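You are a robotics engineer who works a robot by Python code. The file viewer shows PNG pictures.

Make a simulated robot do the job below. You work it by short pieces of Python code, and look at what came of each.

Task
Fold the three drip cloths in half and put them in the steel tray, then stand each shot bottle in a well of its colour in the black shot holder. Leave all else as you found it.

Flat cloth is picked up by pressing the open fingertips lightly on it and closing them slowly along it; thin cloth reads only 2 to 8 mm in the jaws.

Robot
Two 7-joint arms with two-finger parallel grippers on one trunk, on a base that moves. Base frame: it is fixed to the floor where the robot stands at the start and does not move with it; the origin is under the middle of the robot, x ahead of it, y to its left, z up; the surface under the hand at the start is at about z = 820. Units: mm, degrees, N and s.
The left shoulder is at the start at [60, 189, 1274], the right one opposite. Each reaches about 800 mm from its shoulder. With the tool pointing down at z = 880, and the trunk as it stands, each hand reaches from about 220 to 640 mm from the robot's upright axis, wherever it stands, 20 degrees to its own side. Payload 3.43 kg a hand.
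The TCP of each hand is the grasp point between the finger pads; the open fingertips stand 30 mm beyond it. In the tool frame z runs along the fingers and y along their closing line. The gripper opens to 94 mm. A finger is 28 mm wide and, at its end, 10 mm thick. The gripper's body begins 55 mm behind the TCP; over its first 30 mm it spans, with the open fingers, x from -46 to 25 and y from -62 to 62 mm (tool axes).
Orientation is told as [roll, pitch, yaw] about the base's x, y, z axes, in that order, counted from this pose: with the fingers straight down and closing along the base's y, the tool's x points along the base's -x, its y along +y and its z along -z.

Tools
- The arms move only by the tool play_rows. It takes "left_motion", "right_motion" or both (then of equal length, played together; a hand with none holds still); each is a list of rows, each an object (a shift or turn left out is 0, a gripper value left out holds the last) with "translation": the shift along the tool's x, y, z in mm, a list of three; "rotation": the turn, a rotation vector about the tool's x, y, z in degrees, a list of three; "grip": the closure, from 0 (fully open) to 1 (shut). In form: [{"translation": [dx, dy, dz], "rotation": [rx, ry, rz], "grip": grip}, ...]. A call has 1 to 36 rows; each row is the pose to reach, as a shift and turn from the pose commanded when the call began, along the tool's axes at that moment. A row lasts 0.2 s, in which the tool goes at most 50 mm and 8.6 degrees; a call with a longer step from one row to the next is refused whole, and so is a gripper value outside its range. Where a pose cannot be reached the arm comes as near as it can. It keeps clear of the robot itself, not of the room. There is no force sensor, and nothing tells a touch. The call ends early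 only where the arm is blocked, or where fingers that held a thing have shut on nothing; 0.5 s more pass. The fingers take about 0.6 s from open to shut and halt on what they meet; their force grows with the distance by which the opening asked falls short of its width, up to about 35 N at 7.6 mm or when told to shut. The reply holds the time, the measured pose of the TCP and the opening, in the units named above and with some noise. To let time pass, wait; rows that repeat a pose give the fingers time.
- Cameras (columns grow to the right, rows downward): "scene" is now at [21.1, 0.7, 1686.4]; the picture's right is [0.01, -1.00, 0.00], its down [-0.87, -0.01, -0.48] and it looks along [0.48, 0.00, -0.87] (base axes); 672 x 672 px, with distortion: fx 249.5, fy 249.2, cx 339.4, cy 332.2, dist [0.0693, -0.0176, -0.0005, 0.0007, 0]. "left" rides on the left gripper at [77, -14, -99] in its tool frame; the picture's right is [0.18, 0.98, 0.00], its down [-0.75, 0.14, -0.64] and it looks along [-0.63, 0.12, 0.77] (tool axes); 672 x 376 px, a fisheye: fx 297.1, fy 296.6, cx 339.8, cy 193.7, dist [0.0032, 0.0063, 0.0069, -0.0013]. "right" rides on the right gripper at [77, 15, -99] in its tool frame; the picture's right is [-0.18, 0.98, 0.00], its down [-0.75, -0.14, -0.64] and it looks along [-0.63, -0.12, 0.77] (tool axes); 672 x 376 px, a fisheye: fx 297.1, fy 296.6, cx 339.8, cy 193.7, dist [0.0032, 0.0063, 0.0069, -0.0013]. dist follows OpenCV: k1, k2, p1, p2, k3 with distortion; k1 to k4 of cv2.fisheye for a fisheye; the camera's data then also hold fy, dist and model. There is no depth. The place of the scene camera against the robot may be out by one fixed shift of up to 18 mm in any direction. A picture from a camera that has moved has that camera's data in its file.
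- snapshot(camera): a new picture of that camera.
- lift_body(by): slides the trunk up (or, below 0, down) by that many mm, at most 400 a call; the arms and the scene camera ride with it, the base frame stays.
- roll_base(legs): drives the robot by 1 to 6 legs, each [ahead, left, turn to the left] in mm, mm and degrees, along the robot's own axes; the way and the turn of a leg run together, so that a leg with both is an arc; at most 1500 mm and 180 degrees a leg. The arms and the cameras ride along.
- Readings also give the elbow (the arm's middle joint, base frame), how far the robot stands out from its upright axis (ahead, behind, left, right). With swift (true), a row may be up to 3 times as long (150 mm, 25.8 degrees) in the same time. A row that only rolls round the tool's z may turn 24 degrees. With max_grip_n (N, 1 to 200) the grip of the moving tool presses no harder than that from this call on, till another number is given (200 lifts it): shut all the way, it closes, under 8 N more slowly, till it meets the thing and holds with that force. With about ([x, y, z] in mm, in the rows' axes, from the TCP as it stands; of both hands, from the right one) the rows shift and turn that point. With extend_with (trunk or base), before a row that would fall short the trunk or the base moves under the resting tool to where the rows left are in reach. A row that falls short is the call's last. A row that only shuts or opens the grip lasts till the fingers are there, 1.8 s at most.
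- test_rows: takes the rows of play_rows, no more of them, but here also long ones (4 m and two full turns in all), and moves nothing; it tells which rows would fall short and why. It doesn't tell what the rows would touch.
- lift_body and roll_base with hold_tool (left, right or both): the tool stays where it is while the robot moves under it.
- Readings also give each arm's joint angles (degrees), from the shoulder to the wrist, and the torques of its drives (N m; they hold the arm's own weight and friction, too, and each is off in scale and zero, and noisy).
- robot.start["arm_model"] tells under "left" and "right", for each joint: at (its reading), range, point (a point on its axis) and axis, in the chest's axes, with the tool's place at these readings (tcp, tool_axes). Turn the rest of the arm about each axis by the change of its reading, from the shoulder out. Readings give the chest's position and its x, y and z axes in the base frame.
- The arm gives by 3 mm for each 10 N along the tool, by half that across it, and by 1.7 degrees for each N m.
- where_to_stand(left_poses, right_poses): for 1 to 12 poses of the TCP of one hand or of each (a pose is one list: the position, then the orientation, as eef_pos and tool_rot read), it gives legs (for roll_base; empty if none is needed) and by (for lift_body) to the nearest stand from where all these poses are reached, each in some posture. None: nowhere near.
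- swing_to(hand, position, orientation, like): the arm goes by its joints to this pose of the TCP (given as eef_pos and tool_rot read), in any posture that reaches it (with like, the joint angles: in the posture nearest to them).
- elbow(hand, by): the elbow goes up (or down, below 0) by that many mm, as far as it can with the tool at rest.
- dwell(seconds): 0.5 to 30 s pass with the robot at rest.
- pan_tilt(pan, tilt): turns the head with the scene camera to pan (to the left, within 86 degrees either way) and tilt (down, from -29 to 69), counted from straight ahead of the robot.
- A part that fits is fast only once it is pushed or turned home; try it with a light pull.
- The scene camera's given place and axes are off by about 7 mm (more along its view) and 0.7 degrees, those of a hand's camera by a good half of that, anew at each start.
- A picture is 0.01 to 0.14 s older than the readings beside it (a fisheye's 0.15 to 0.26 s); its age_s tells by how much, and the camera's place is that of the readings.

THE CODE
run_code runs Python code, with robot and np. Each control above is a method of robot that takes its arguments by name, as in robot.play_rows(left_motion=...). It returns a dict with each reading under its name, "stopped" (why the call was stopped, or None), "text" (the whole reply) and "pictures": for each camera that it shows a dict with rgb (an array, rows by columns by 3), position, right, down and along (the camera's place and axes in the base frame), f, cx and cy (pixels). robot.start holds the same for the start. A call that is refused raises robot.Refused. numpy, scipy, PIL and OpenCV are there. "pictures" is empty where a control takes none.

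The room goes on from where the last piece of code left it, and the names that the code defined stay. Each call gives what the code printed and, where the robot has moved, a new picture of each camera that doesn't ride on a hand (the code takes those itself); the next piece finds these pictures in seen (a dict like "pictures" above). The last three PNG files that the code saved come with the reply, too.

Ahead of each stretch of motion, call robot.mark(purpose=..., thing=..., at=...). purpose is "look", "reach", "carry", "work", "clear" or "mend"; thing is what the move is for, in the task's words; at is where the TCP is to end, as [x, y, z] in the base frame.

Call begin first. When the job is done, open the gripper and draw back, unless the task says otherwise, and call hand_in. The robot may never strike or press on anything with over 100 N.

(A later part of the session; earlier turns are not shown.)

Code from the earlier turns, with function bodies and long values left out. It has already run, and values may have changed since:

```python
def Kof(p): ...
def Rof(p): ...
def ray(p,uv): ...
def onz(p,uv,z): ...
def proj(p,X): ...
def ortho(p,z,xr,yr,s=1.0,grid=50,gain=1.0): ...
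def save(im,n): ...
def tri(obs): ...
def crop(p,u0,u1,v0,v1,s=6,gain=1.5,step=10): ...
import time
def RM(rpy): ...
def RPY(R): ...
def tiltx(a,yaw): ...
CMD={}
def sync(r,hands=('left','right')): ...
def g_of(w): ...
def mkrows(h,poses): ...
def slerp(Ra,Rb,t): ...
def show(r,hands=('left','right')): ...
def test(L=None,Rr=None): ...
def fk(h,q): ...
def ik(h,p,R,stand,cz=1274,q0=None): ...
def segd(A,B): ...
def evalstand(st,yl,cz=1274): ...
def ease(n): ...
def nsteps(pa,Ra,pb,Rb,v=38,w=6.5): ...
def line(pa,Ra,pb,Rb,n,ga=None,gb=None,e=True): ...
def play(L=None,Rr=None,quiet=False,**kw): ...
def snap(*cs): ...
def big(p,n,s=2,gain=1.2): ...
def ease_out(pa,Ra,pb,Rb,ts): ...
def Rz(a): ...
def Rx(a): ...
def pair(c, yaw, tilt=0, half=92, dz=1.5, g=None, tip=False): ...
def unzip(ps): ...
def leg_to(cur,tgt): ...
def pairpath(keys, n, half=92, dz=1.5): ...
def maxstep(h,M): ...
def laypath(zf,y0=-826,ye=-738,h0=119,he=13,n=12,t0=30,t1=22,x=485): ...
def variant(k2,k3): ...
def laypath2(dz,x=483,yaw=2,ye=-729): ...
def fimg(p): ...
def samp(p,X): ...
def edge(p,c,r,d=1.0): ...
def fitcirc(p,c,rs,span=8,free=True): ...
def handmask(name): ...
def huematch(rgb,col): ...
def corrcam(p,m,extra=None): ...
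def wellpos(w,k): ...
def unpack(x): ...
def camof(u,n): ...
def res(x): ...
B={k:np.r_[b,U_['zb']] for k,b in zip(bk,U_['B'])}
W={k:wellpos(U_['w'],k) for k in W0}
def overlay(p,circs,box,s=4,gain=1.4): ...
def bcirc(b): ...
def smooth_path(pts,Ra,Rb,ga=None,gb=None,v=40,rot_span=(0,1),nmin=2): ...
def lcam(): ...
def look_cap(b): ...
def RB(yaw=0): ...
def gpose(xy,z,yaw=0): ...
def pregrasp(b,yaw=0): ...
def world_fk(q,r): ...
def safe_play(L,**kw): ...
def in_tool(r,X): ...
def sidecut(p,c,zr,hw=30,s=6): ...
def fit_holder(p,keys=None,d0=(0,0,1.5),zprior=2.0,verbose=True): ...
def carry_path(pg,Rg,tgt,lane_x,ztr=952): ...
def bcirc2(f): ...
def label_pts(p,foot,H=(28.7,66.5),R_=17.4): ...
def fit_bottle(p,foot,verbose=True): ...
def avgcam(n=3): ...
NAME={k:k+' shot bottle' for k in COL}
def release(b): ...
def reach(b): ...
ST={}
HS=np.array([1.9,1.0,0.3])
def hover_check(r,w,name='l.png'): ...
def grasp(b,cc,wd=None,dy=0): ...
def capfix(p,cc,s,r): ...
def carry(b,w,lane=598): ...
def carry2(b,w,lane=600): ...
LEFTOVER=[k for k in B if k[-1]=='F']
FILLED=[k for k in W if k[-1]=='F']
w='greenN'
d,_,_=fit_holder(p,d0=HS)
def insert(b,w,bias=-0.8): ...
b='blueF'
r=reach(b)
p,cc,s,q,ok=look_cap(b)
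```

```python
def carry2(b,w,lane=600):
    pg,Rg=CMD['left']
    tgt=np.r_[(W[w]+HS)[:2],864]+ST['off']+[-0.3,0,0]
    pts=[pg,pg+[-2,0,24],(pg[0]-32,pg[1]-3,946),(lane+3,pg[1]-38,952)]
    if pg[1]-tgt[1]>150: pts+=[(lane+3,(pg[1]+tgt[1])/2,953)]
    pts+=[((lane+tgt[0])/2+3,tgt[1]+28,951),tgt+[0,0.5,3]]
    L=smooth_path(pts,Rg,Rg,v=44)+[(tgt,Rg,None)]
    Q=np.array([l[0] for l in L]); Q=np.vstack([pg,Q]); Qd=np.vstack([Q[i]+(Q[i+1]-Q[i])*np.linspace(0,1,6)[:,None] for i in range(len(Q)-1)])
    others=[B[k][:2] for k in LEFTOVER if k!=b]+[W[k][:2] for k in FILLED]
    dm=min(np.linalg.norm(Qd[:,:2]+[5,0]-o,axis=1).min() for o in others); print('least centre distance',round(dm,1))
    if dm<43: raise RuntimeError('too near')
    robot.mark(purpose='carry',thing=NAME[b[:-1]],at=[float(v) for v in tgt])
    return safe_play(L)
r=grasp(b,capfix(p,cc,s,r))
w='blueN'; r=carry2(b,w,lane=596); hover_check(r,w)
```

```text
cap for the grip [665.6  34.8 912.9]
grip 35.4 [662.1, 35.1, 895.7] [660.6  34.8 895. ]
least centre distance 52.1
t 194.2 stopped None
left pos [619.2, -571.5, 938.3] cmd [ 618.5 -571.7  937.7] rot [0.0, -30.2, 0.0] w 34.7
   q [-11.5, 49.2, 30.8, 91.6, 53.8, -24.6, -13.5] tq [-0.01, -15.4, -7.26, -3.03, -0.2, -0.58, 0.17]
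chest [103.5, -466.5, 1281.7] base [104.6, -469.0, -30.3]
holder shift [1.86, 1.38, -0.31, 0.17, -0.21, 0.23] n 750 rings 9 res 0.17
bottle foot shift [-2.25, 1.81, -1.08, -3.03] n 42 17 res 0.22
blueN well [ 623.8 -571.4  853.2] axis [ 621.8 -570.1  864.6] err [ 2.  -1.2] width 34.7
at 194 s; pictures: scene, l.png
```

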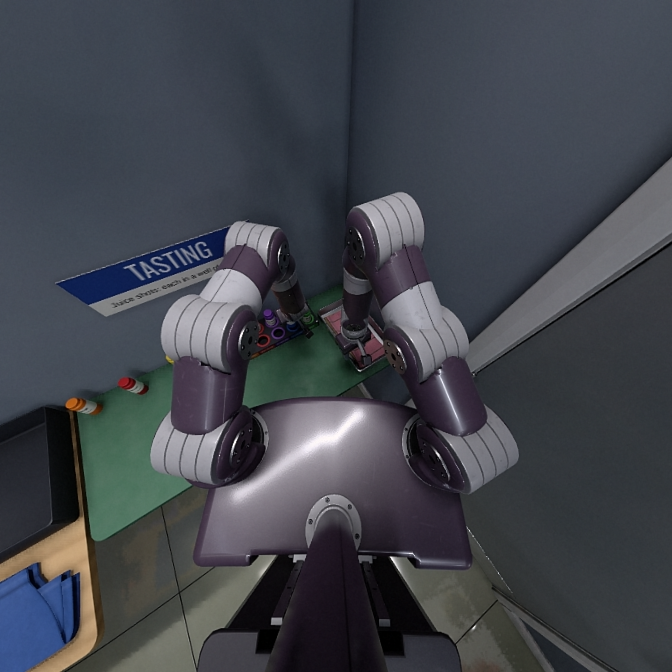

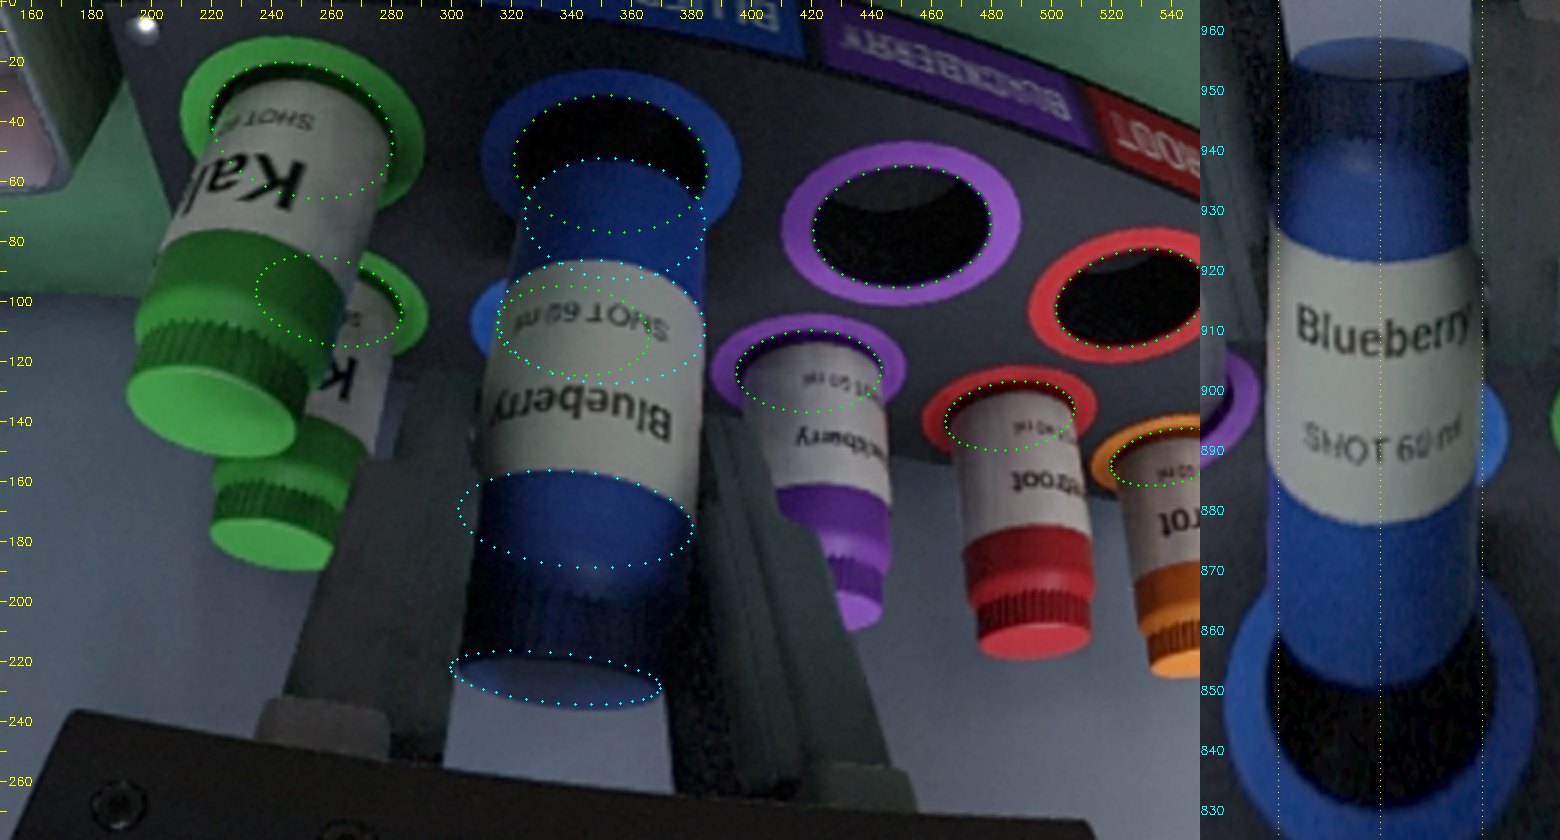

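```python
r=insert(b,w,bias=-1.4); r=release(b); big(lcam(),'a.png',gain=1.4)
b='purpleF'; B[b][:2]+=[1,1.5]; r=reach(b)
p,cc,s,q,ok=look_cap(b); print(fitcirc(p,B['yellowF']+[1,1.5,0],(14.7,),5))
save(overlay(p,bcirc(cc),(0,672,0,376),2,1.3),'l.png')
```

```text
t 195.7 stopped None
left pos [619.0, -572.1, 901.9] cmd [ 619.1 -572.9  902. ] rot [0.1, -30.2, -0.1] w 34.7
   q [-11.6, 55.4, 32.1, 85.8, 51.2, -25.6, -10.6] tq [0.38, -16.18, -7.94, -2.71, -0.02, -0.7, 0.06]
chest [103.4, -466.5, 1281.7] base [104.6, -469.0, -30.3]
holder shift [1.84, 0.38, -1.06, 0.09, -0.16, 0.21] n 661 rings 7 res 0.19
bottle foot shift [-0.4, -0.55, -0.06, -2.33] n 39 18 res 0.24
seated: dz -0.1 foot-well [-2.4  1.5]
t 199.9 stopped None
left pos [636.7, -228.8, 964.0] cmd [ 636.6 -229.1  963. ] rot [0.1, -30.1, -0.1] w 44.5
   q [50.3, 34.7, 43.7, 98.6, -21.7, -27.4, 1.9] tq [-0.6, -13.73, -6.41, -1.36, 0.03, -0.68, 0.1]
chest [103.6, -464.7, 1281.7] base [104.6, -469.0, -30.3]
purpleF fit [ 675.3 -229.8  912.9] prior [ 673.6 -229.1  912.9] scale 1.0 q 29.0 hue 1.0
(array([ 678. , -172.1,  912.9]), np.float64(0.9971746001832306), np.float32(6.758711))
at 200 s; pictures: scene, a.png, l.png
```

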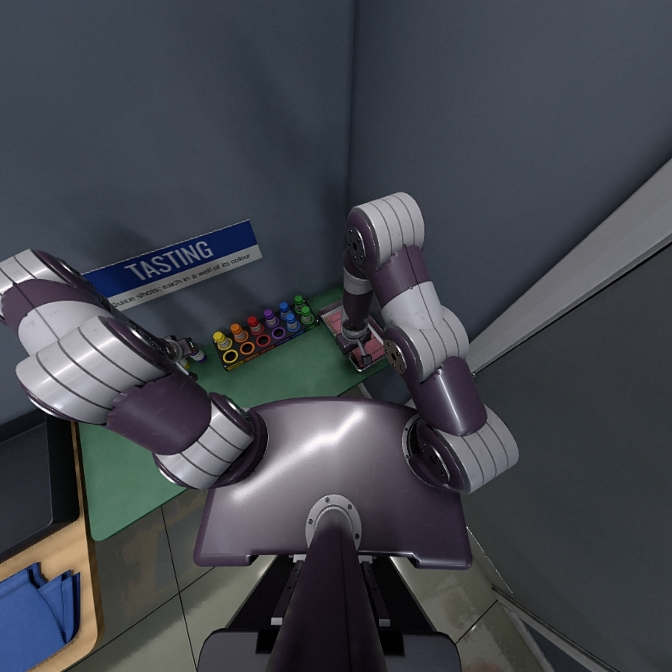

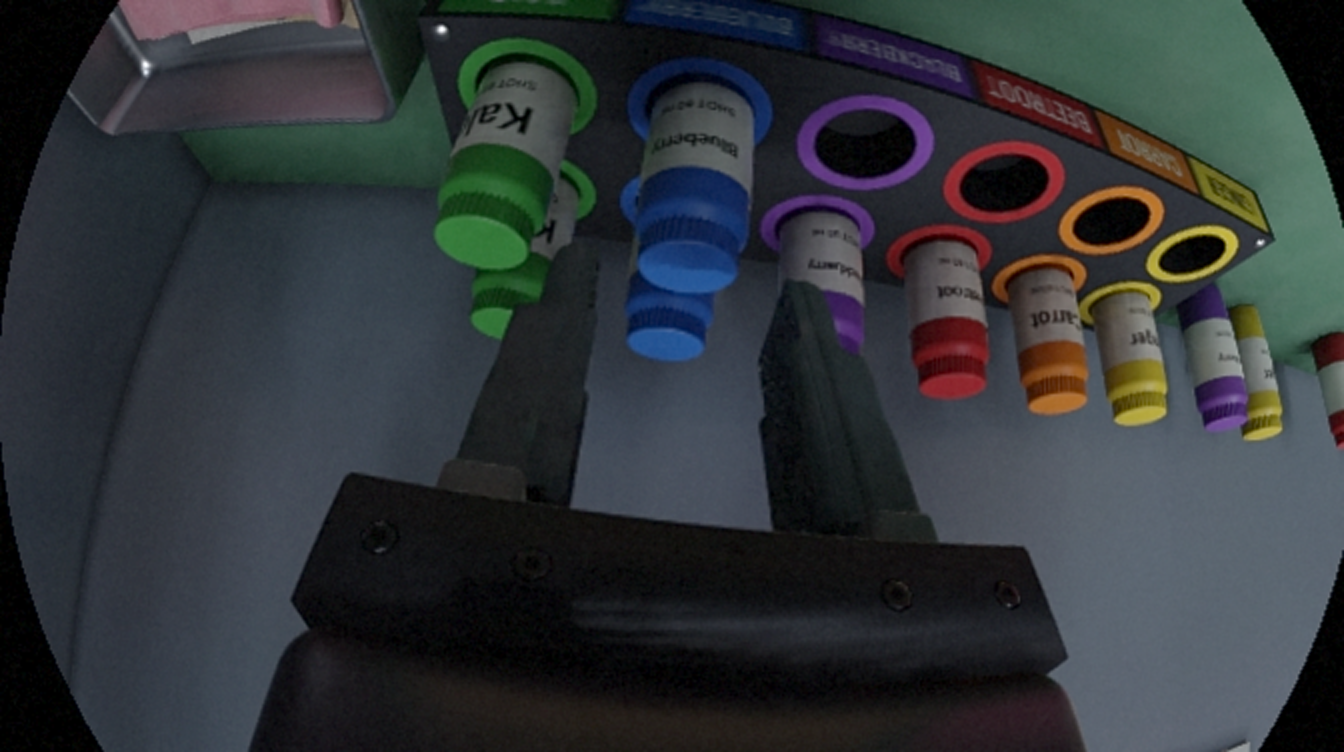

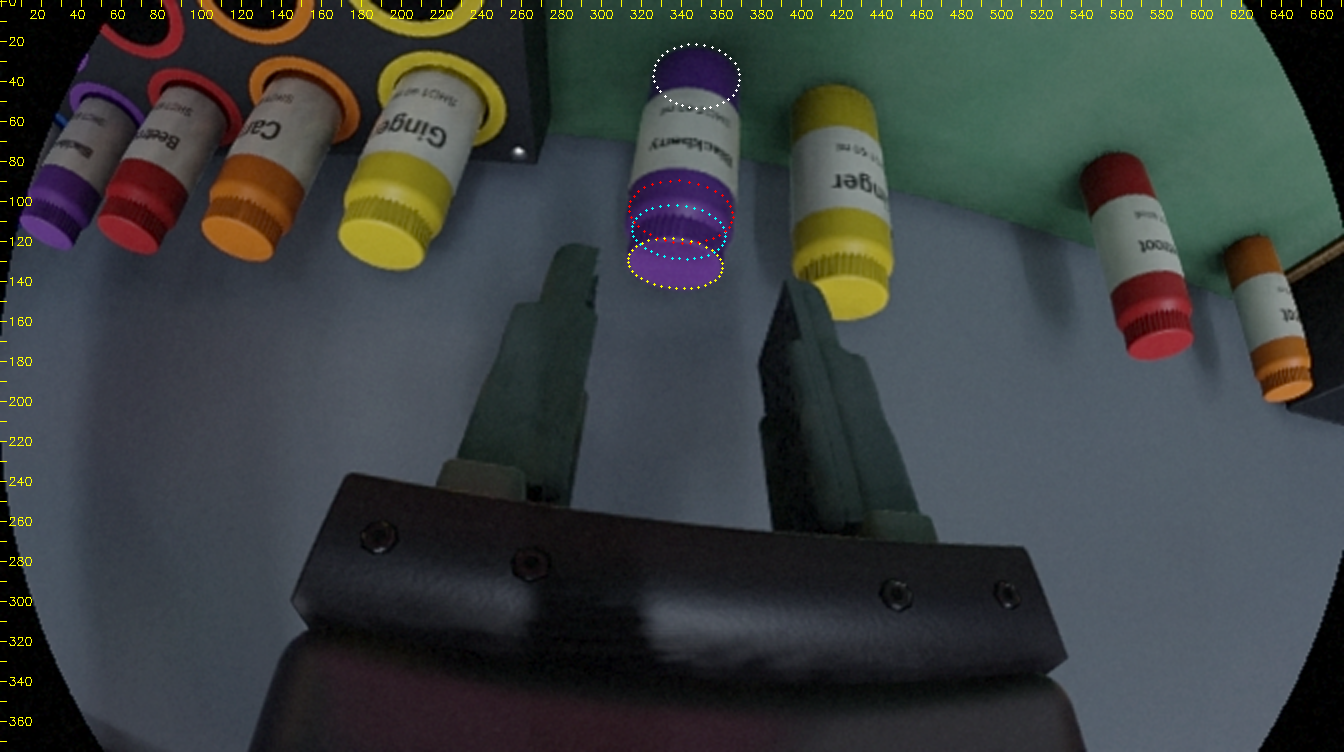

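```python
r=grasp(b,capfix(p,cc,s,r),wd=41.5,dy=-0.3)
big(ST['Pheld'],'a.png')
w='purpleN'; r=carry2(b,w,lane=604); hover_check(r,w)
```

```text
cap for the grip [ 675.2 -230.   912.9]
grip 34.3 [671.0, -230.0, 896.4] [ 670.2 -230.3  895. ]
least centre distance 56.1
t 205.0 stopped None
left pos [616.9, -510.1, 939.0] cmd [ 617.  -509.8  938.4] rot [0.0, -30.0, 0.0] w 34.0
   q [-3.4, 41.6, 41.4, 93.7, 37.1, -27.5, -3.8] tq [-0.09, -13.48, -6.62, -2.37, -0.15, -0.65, 0.14]
chest [103.5, -466.0, 1281.8] base [104.6, -469.0, -30.3]
holder shift [1.6, 0.75, -0.55, 0.13, -0.19, 0.23] n 878 rings 11 res 0.18
bottle foot shift [-3.27, 0.28, 0.41, -0.01] n 41 13 res 0.14
purpleN well [ 622.  -510.1  853. ] axis [ 618.7 -509.8  864.6] err [ 3.3 -0.3] width 34.0
at 205 s; pictures: scene, a.png, l.png
```

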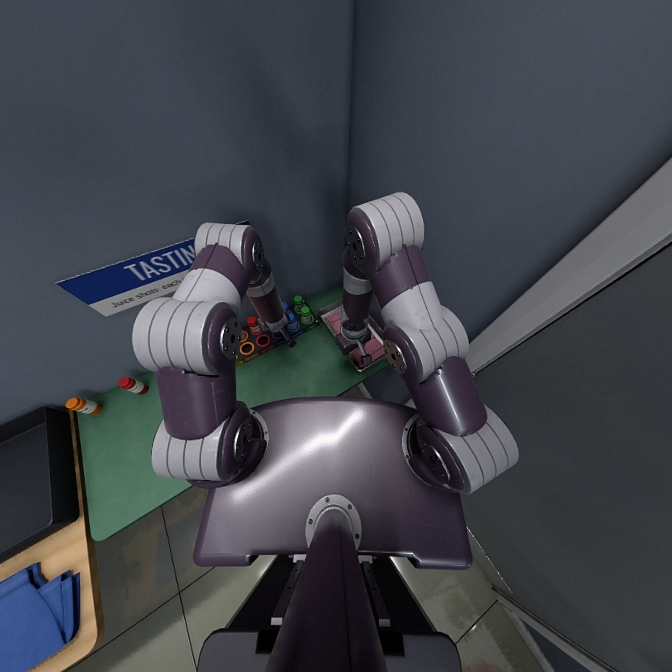

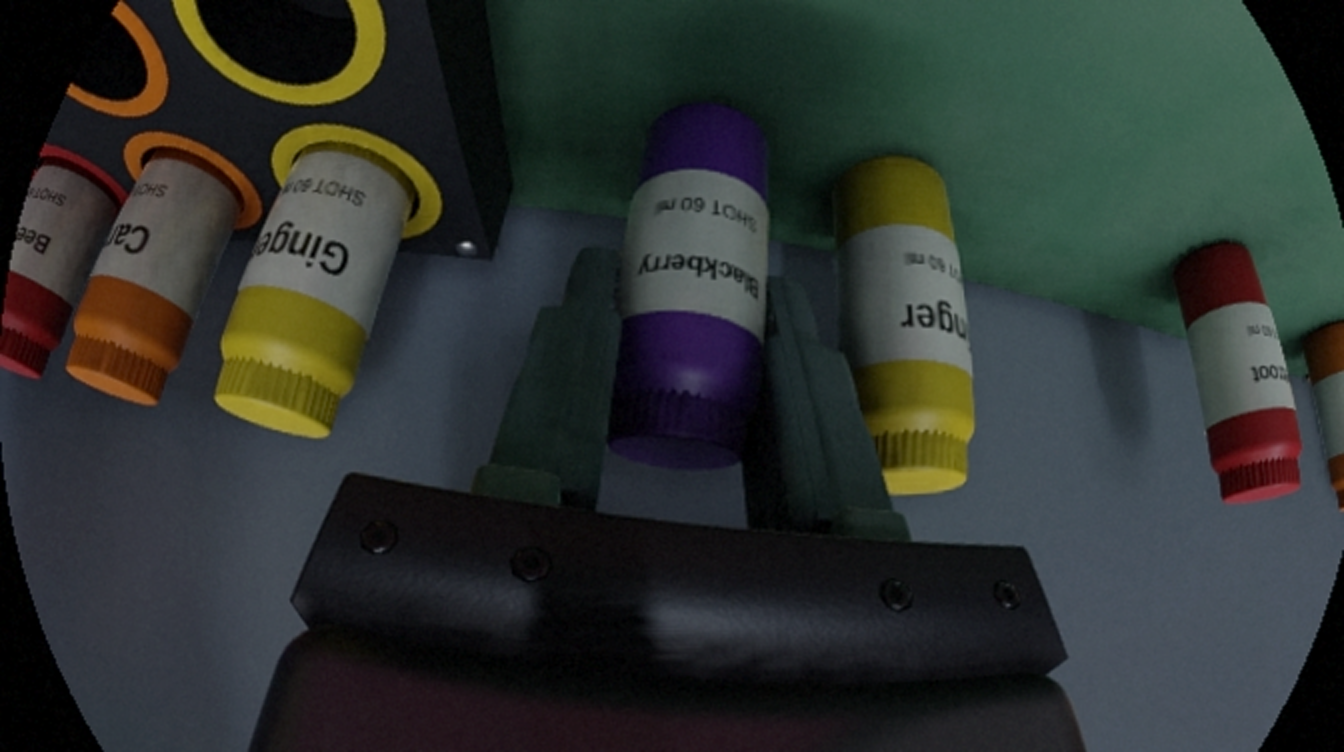

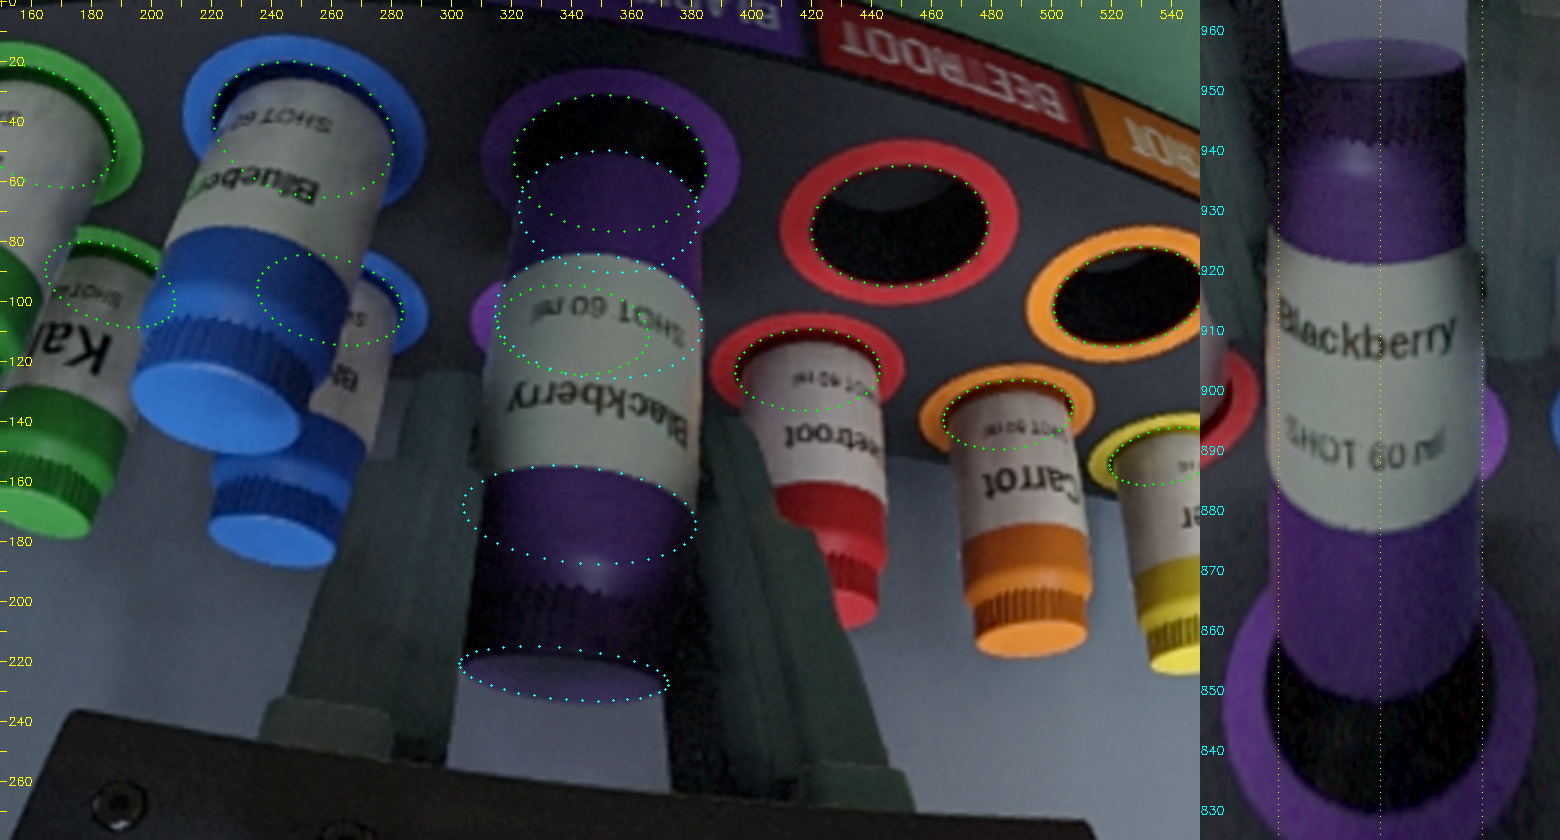

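```python
r=insert(b,w,bias=-0.7); r=release(b); big(lcam(),'a.png',gain=1.4)
b='redF'; B[b][:2]+=[2,3]; r=reach(b)
p,cc,s,q,ok=look_cap(b)
save(overlay(p,bcirc(cc),(0,672,0,376),2,1.3),'l.png')
```

```text
t 206.3 stopped None
left pos [620.0, -510.6, 902.9] cmd [ 619.5 -510.1  902.5] rot [0.0, -30.0, 0.0] w 34.0
   q [-3.2, 48.5, 42.2, 87.6, 35.2, -28.7, -1.9] tq [0.53, -15.12, -6.43, -1.99, -0.08, -0.86, 0.19]
chest [103.7, -466.3, 1281.8] base [104.6, -469.0, -30.3]
holder shift [1.46, 0.32, -3.44, 0.07, -0.16, 0.23] n 805 rings 9 res 0.18
bottle foot shift [-1.29, 0.15, 2.24, -0.07] n 40 18 res 0.18
seated: dz 0.4 foot-well [-1.4  0.3]
t 212.2 stopped None
left pos [622.4, -32.4, 963.8] cmd [621.1 -32.2 963. ] rot [0.0, -30.1, 0.0] w 44.9
   q [78.3, 54.6, 17.0, 91.6, -79.2, -22.3, 34.4] tq [-0.36, -16.77, -7.6, -3.13, -0.02, -0.49, 0.24]
chest [103.5, -464.3, 1281.8] base [104.6, -469.0, -30.3]
redF fit [661.3 -33.3 912.9] prior [658.1 -32.2 912.9] scale 1.015 q 33.9 hue 1.0
at 212 s; pictures: scene, a.png, l.png
```

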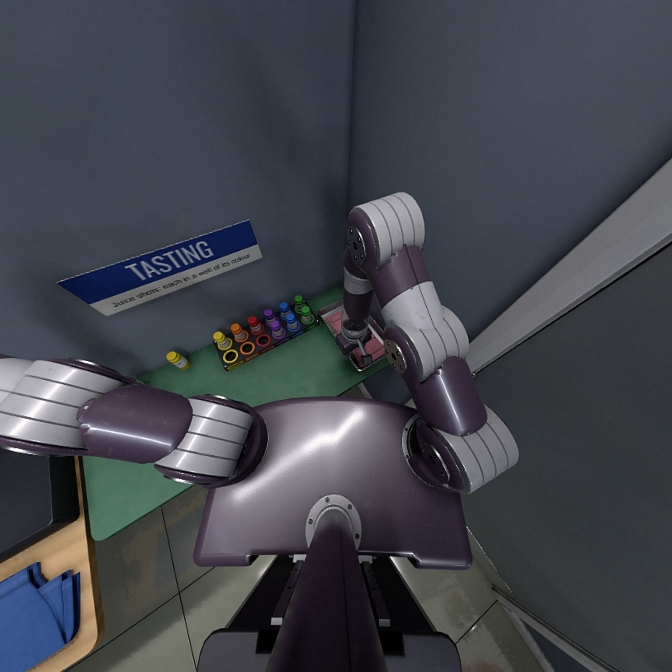

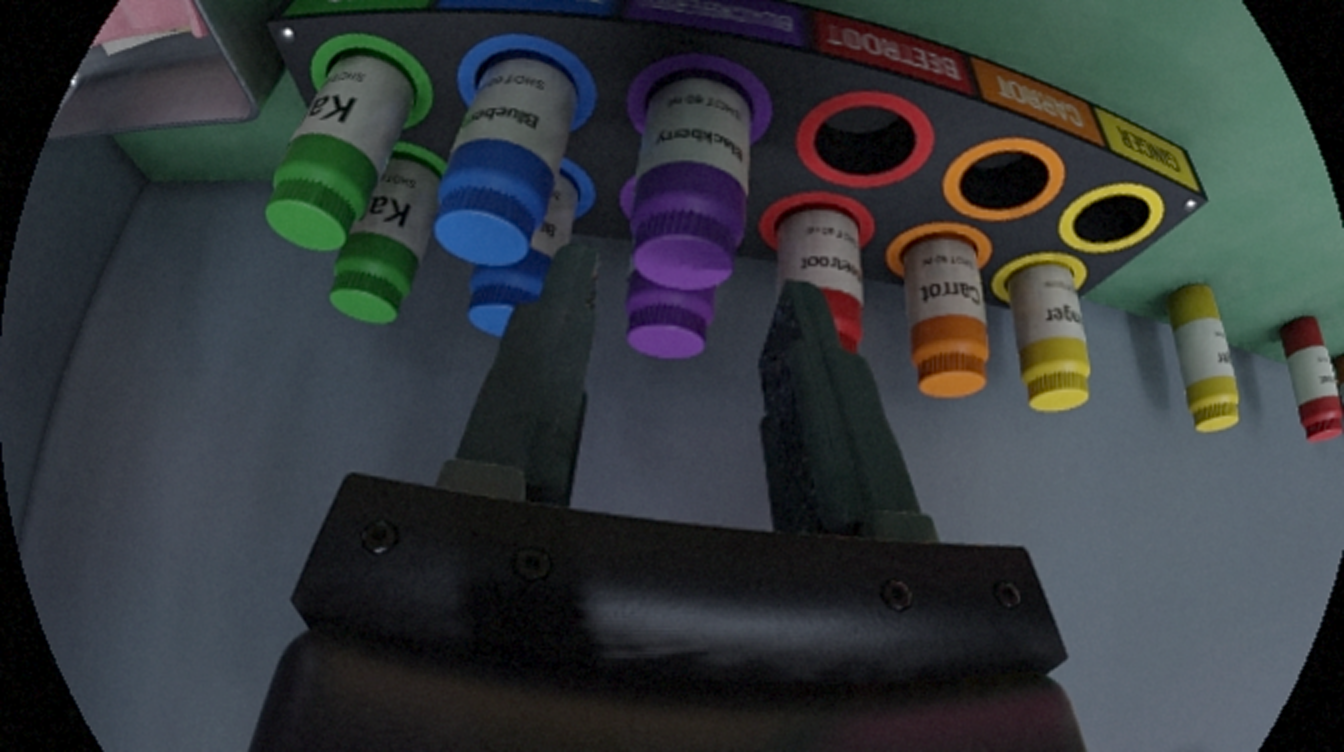

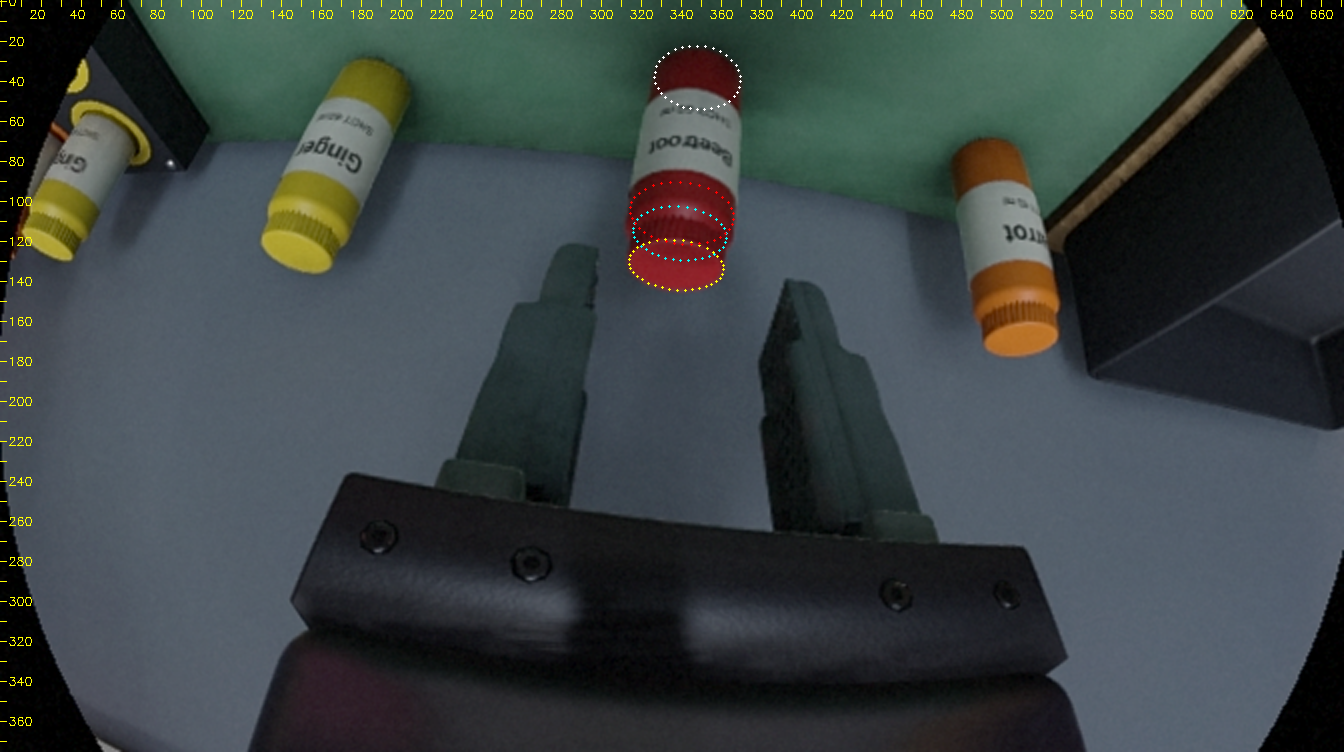

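```python
r=grasp(b,capfix(p,cc,s,r))
w='redN'; r=carry2(b,w,lane=606); hover_check(r,w)
```

```text
cap for the grip [658.3 -33.3 912.9]
grip 36.0 [654.8, -33.3, 895.4] [653.3 -33.3 895. ]
least centre distance 56.1
t 218.0 stopped None
left pos [616.1, -448.4, 937.7] cmd [ 615.4 -447.9  937.4] rot [0.1, -30.1, -0.1] w 36.0
   q [6.6, 37.2, 48.0, 95.9, 23.1, -31.1, 0.7] tq [0.38, -13.62, -6.12, -1.71, -0.04, -0.79, 0.2]
chest [103.6, -466.0, 1281.8] base [104.6, -469.0, -30.3]
holder shift [1.24, 1.2, -1.27, 0.07, -0.16, 0.25] n 809 rings 11 res 0.17
bottle foot shift [-2.18, 0.16, 1.25, 0.06] n 41 16 res 0.2
redN well [ 620.  -447.7  852.3] axis [ 619.1 -448.2  864.3] err [0.9 0.5] width 36.0
at 218 s; pictures: scene, l.png
```

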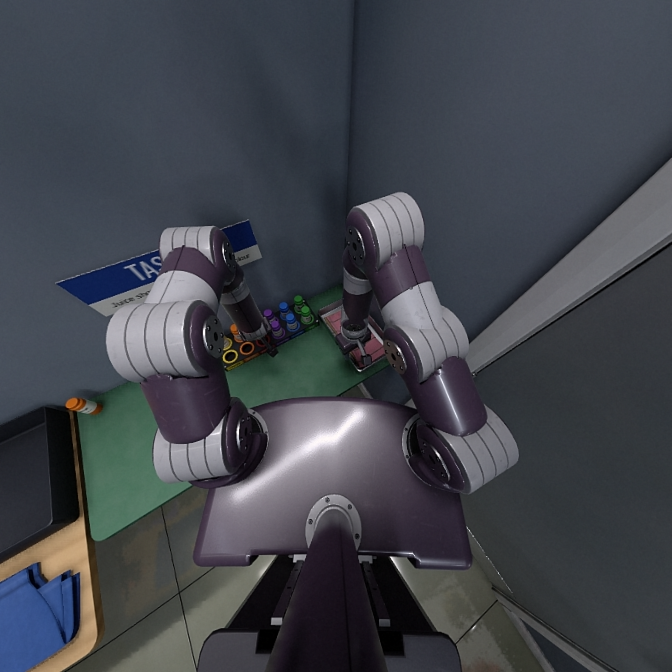

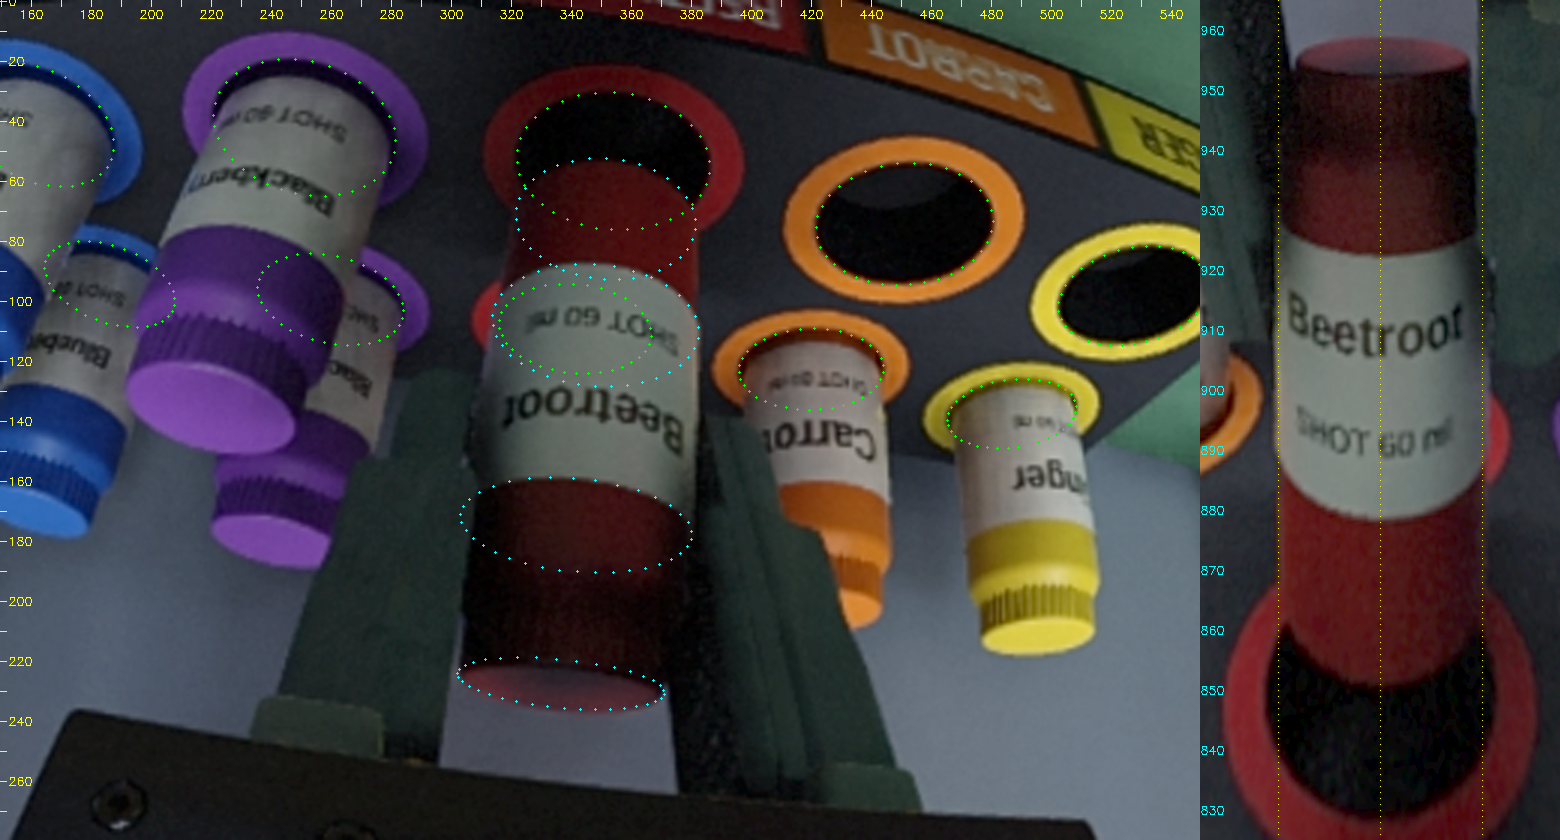

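```python
r=insert(b,w,bias=-1.1); r=release(b); big(lcam(),'a.png',gain=1.4)
b='orangeF'; B[b][:2]+=[2,3]; r=reach(b)
p,cc,s,q,ok=look_cap(b)
save(overlay(p,bcirc(cc),(0,672,0,376),2,1.3),'l.png')
```

```text
t 219.4 stopped None
left pos [615.9, -447.7, 902.1] cmd [ 615.2 -447.4  901.5] rot [0.1, -30.1, -0.1] w 36.0
   q [6.8, 44.1, 49.0, 90.1, 21.5, -33.2, 2.3] tq [-0.54, -13.39, -6.0, -1.81, -0.1, -0.75, 0.24]
chest [103.7, -466.2, 1281.8] base [104.6, -469.0, -30.3]
holder shift [2.15, 0.64, -1.13, 0.06, -0.14, 0.29] n 707 rings 9 res 0.17
bottle foot shift [0.36, -0.13, 0.39, -0.02] n 39 18 res 0.17
seated: dz 0.6 foot-well [-1.9  0.6]
t 224.6 stopped None
left pos [626.3, 100.6, 963.6] cmd [625.3 100.4 963. ] rot [0.0, -30.2, -0.1] w 44.9
   q [88.1, 76.9, -4.6, 69.4, -127.2, -32.4, 78.0] tq [-0.27, -19.76, -9.73, -4.15, 0.21, -0.23, 0.15]
chest [103.2, -463.9, 1281.8] base [104.6, -469.0, -30.3]
orangeF fit [666.7  99.8 912.9] prior [662.3 100.4 912.9] scale 1.018 q 42.5 hue 1.0
at 225 s; pictures: scene, a.png, l.png
```

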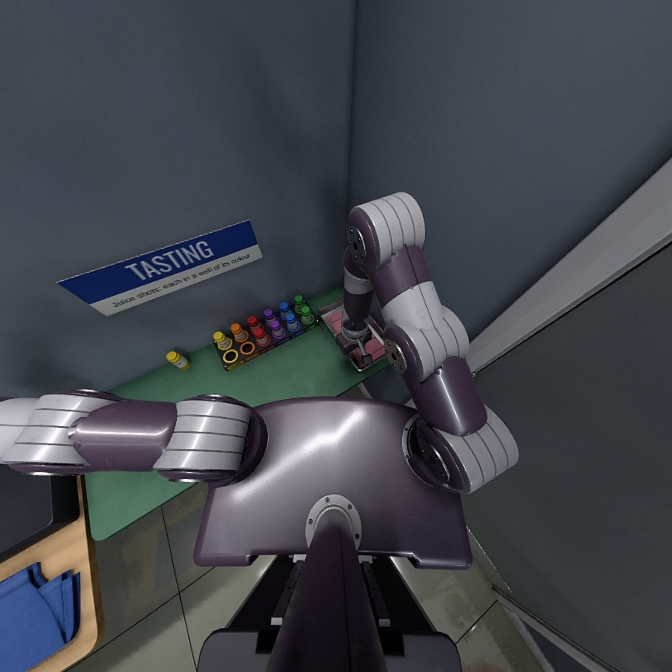

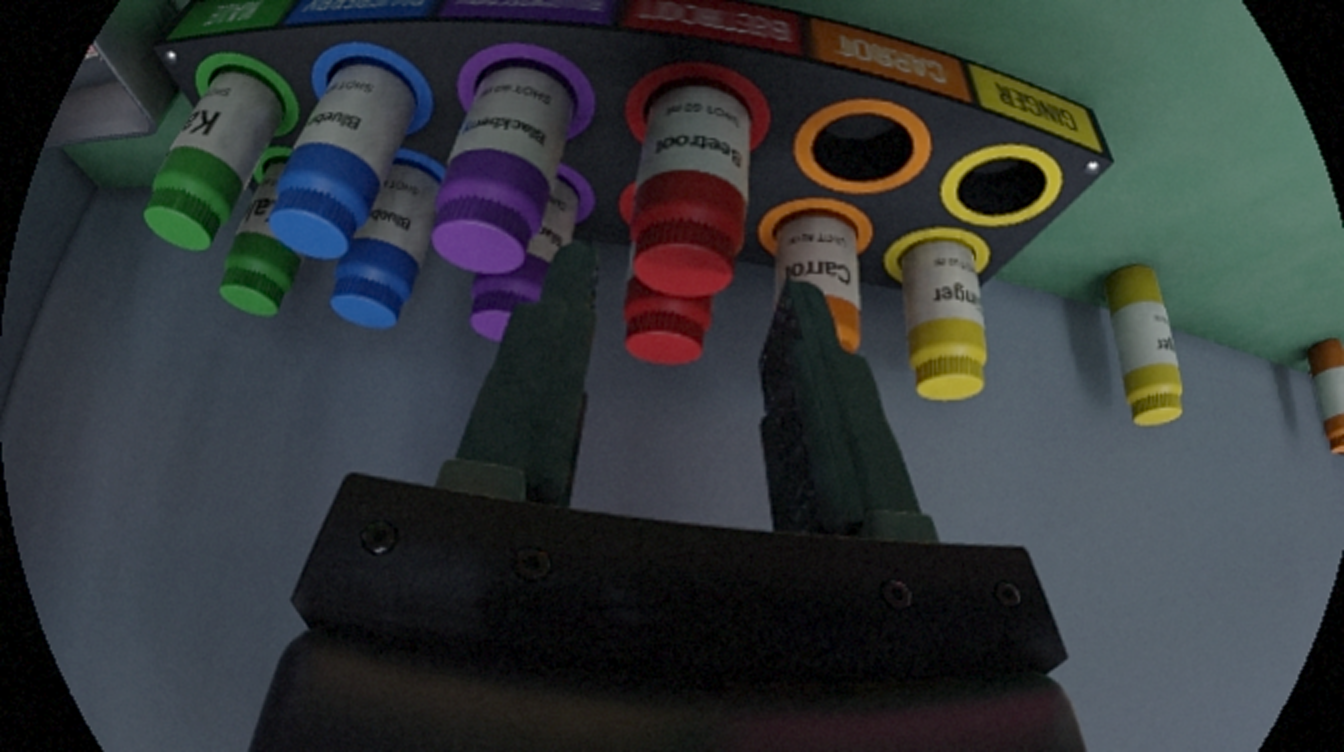

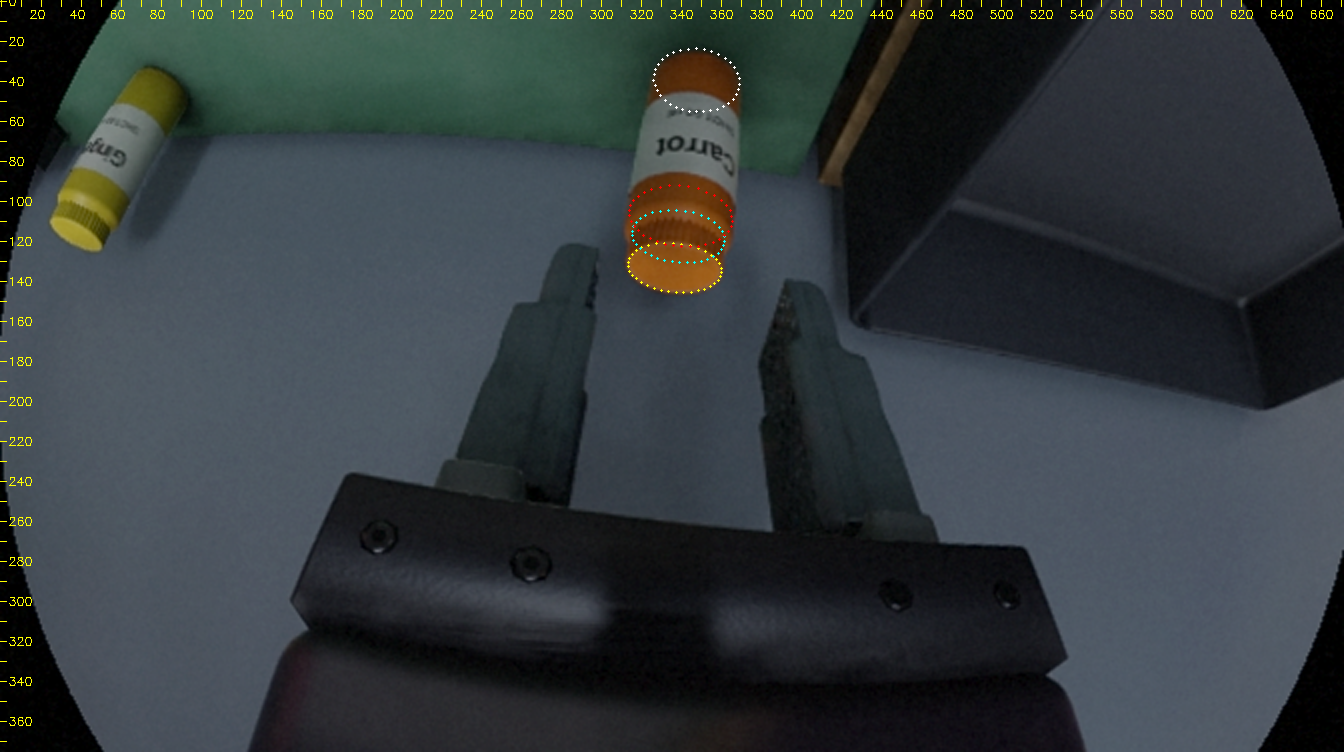

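```python
r=grasp(b,capfix(p,cc,s,r))
w='orangeN'; r=carry2(b,w,lane=608); hover_check(r,w)
```

```text
cap for the grip [663.6  99.4 912.9]
grip 35.7 [660.6, 99.5, 895.6] [658.6  99.4 895. ]
least centre distance 54.9
t 230.9 stopped None
left pos [614.2, -386.1, 937.6] cmd [ 613.8 -386.   937.6] rot [0.1, -30.2, 0.0] w 35.7
   q [18.7, 38.0, 46.4, 101.5, 10.0, -36.1, 1.9] tq [0.09, -12.81, -6.43, -1.67, -0.11, -0.85, 0.14]
chest [103.7, -465.6, 1282.0] base [104.6, -469.0, -30.3]
holder shift [1.33, 1.5, -1.04, 0.07, -0.13, 0.34] n 636 rings 9 res 0.14
bottle foot shift [-1.29, 0.54, 2.39, -0.05] n 40 15 res 0.23
orangeN well [ 618.6 -385.5  852.5] axis [ 618.3 -385.6  864. ] err [0.3 0. ] width 35.7
at 231 s; pictures: scene, l.png
```

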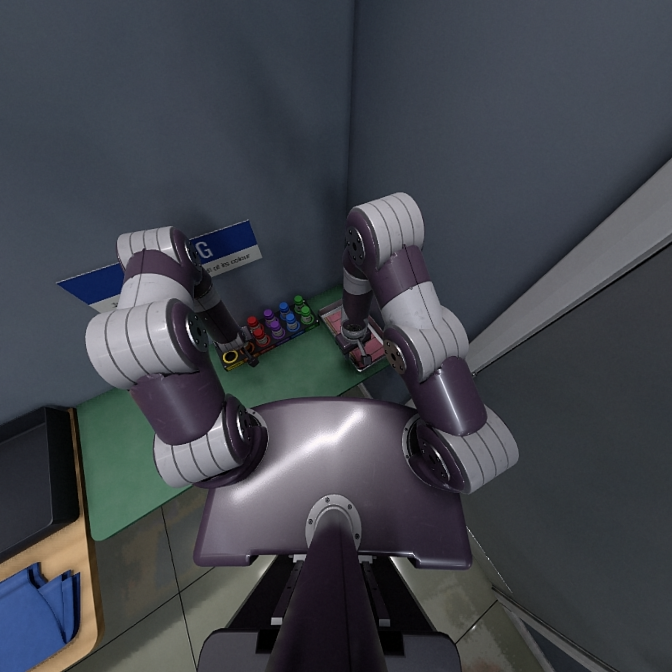

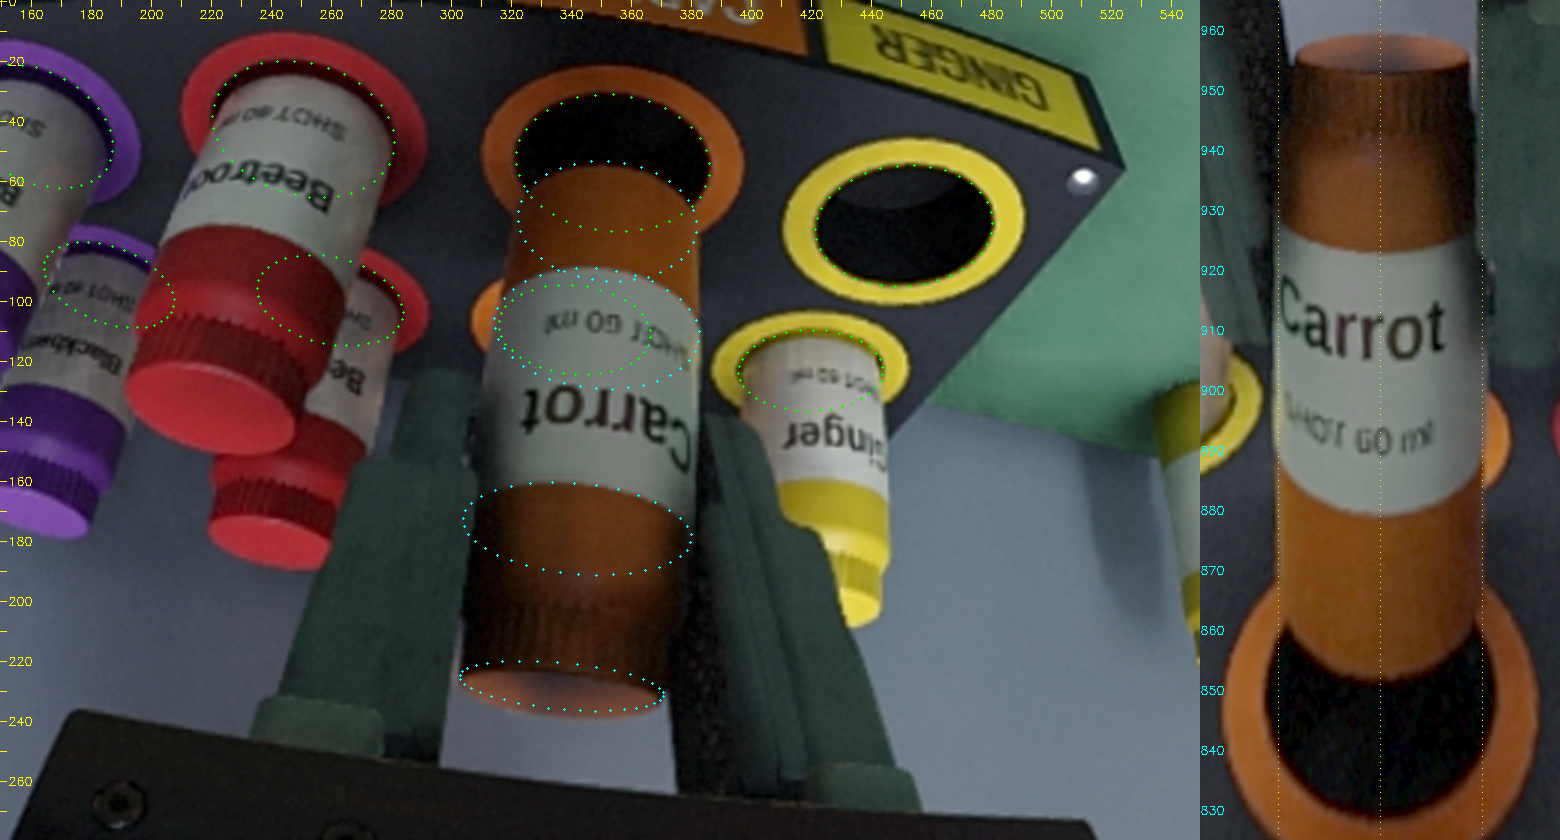

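```python
r=insert(b,w,bias=-0.9); r=release(b); big(lcam(),'a.png',gain=1.4)
b='yellowF'; B[b][:2]+=[1.5,1]; r=reach(b)
p,cc,s,q,ok=look_cap(b)
save(overlay(p,bcirc(cc),(0,672,0,376),2,1.3),'l.png')
```

```text
t 232.1 stopped None
left pos [613.5, -386.4, 901.9] cmd [ 613.3 -386.   901.7] rot [0.1, -30.2, 0.0] w 35.7
   q [18.7, 45.1, 47.4, 95.7, 9.5, -38.4, 2.5] tq [-0.04, -14.22, -5.69, -1.21, -0.07, -0.8, 0.18]
chest [103.9, -465.9, 1282.0] base [104.6, -469.0, -30.3]
holder shift [1.68, 1.6, -3.75, 0.04, -0.11, 0.34] n 487 rings 8 res 0.14
bottle foot shift [0.24, 0.1, 1.97, -0.07] n 41 18 res 0.15
seated: dz 0.2 foot-well [-1.5 -0.3]
t 235.2 stopped None
left pos [640.9, -171.1, 963.1] cmd [ 640. -172.  963.] rot [-0.1, -30.1, 0.0] w 44.9
   q [59.6, 40.5, 35.8, 97.4, -35.9, -24.9, 7.4] tq [-0.75, -14.13, -6.79, -2.23, -0.04, -0.55, 0.06]
chest [103.4, -464.4, 1282.2] base [104.6, -469.0, -30.3]
yellowF fit [ 678.  -169.9  912.9] prior [ 677.  -172.   912.9] scale 1.006 q 35.3 hue 1.0
at 235 s; pictures: scene, a.png, l.png
```

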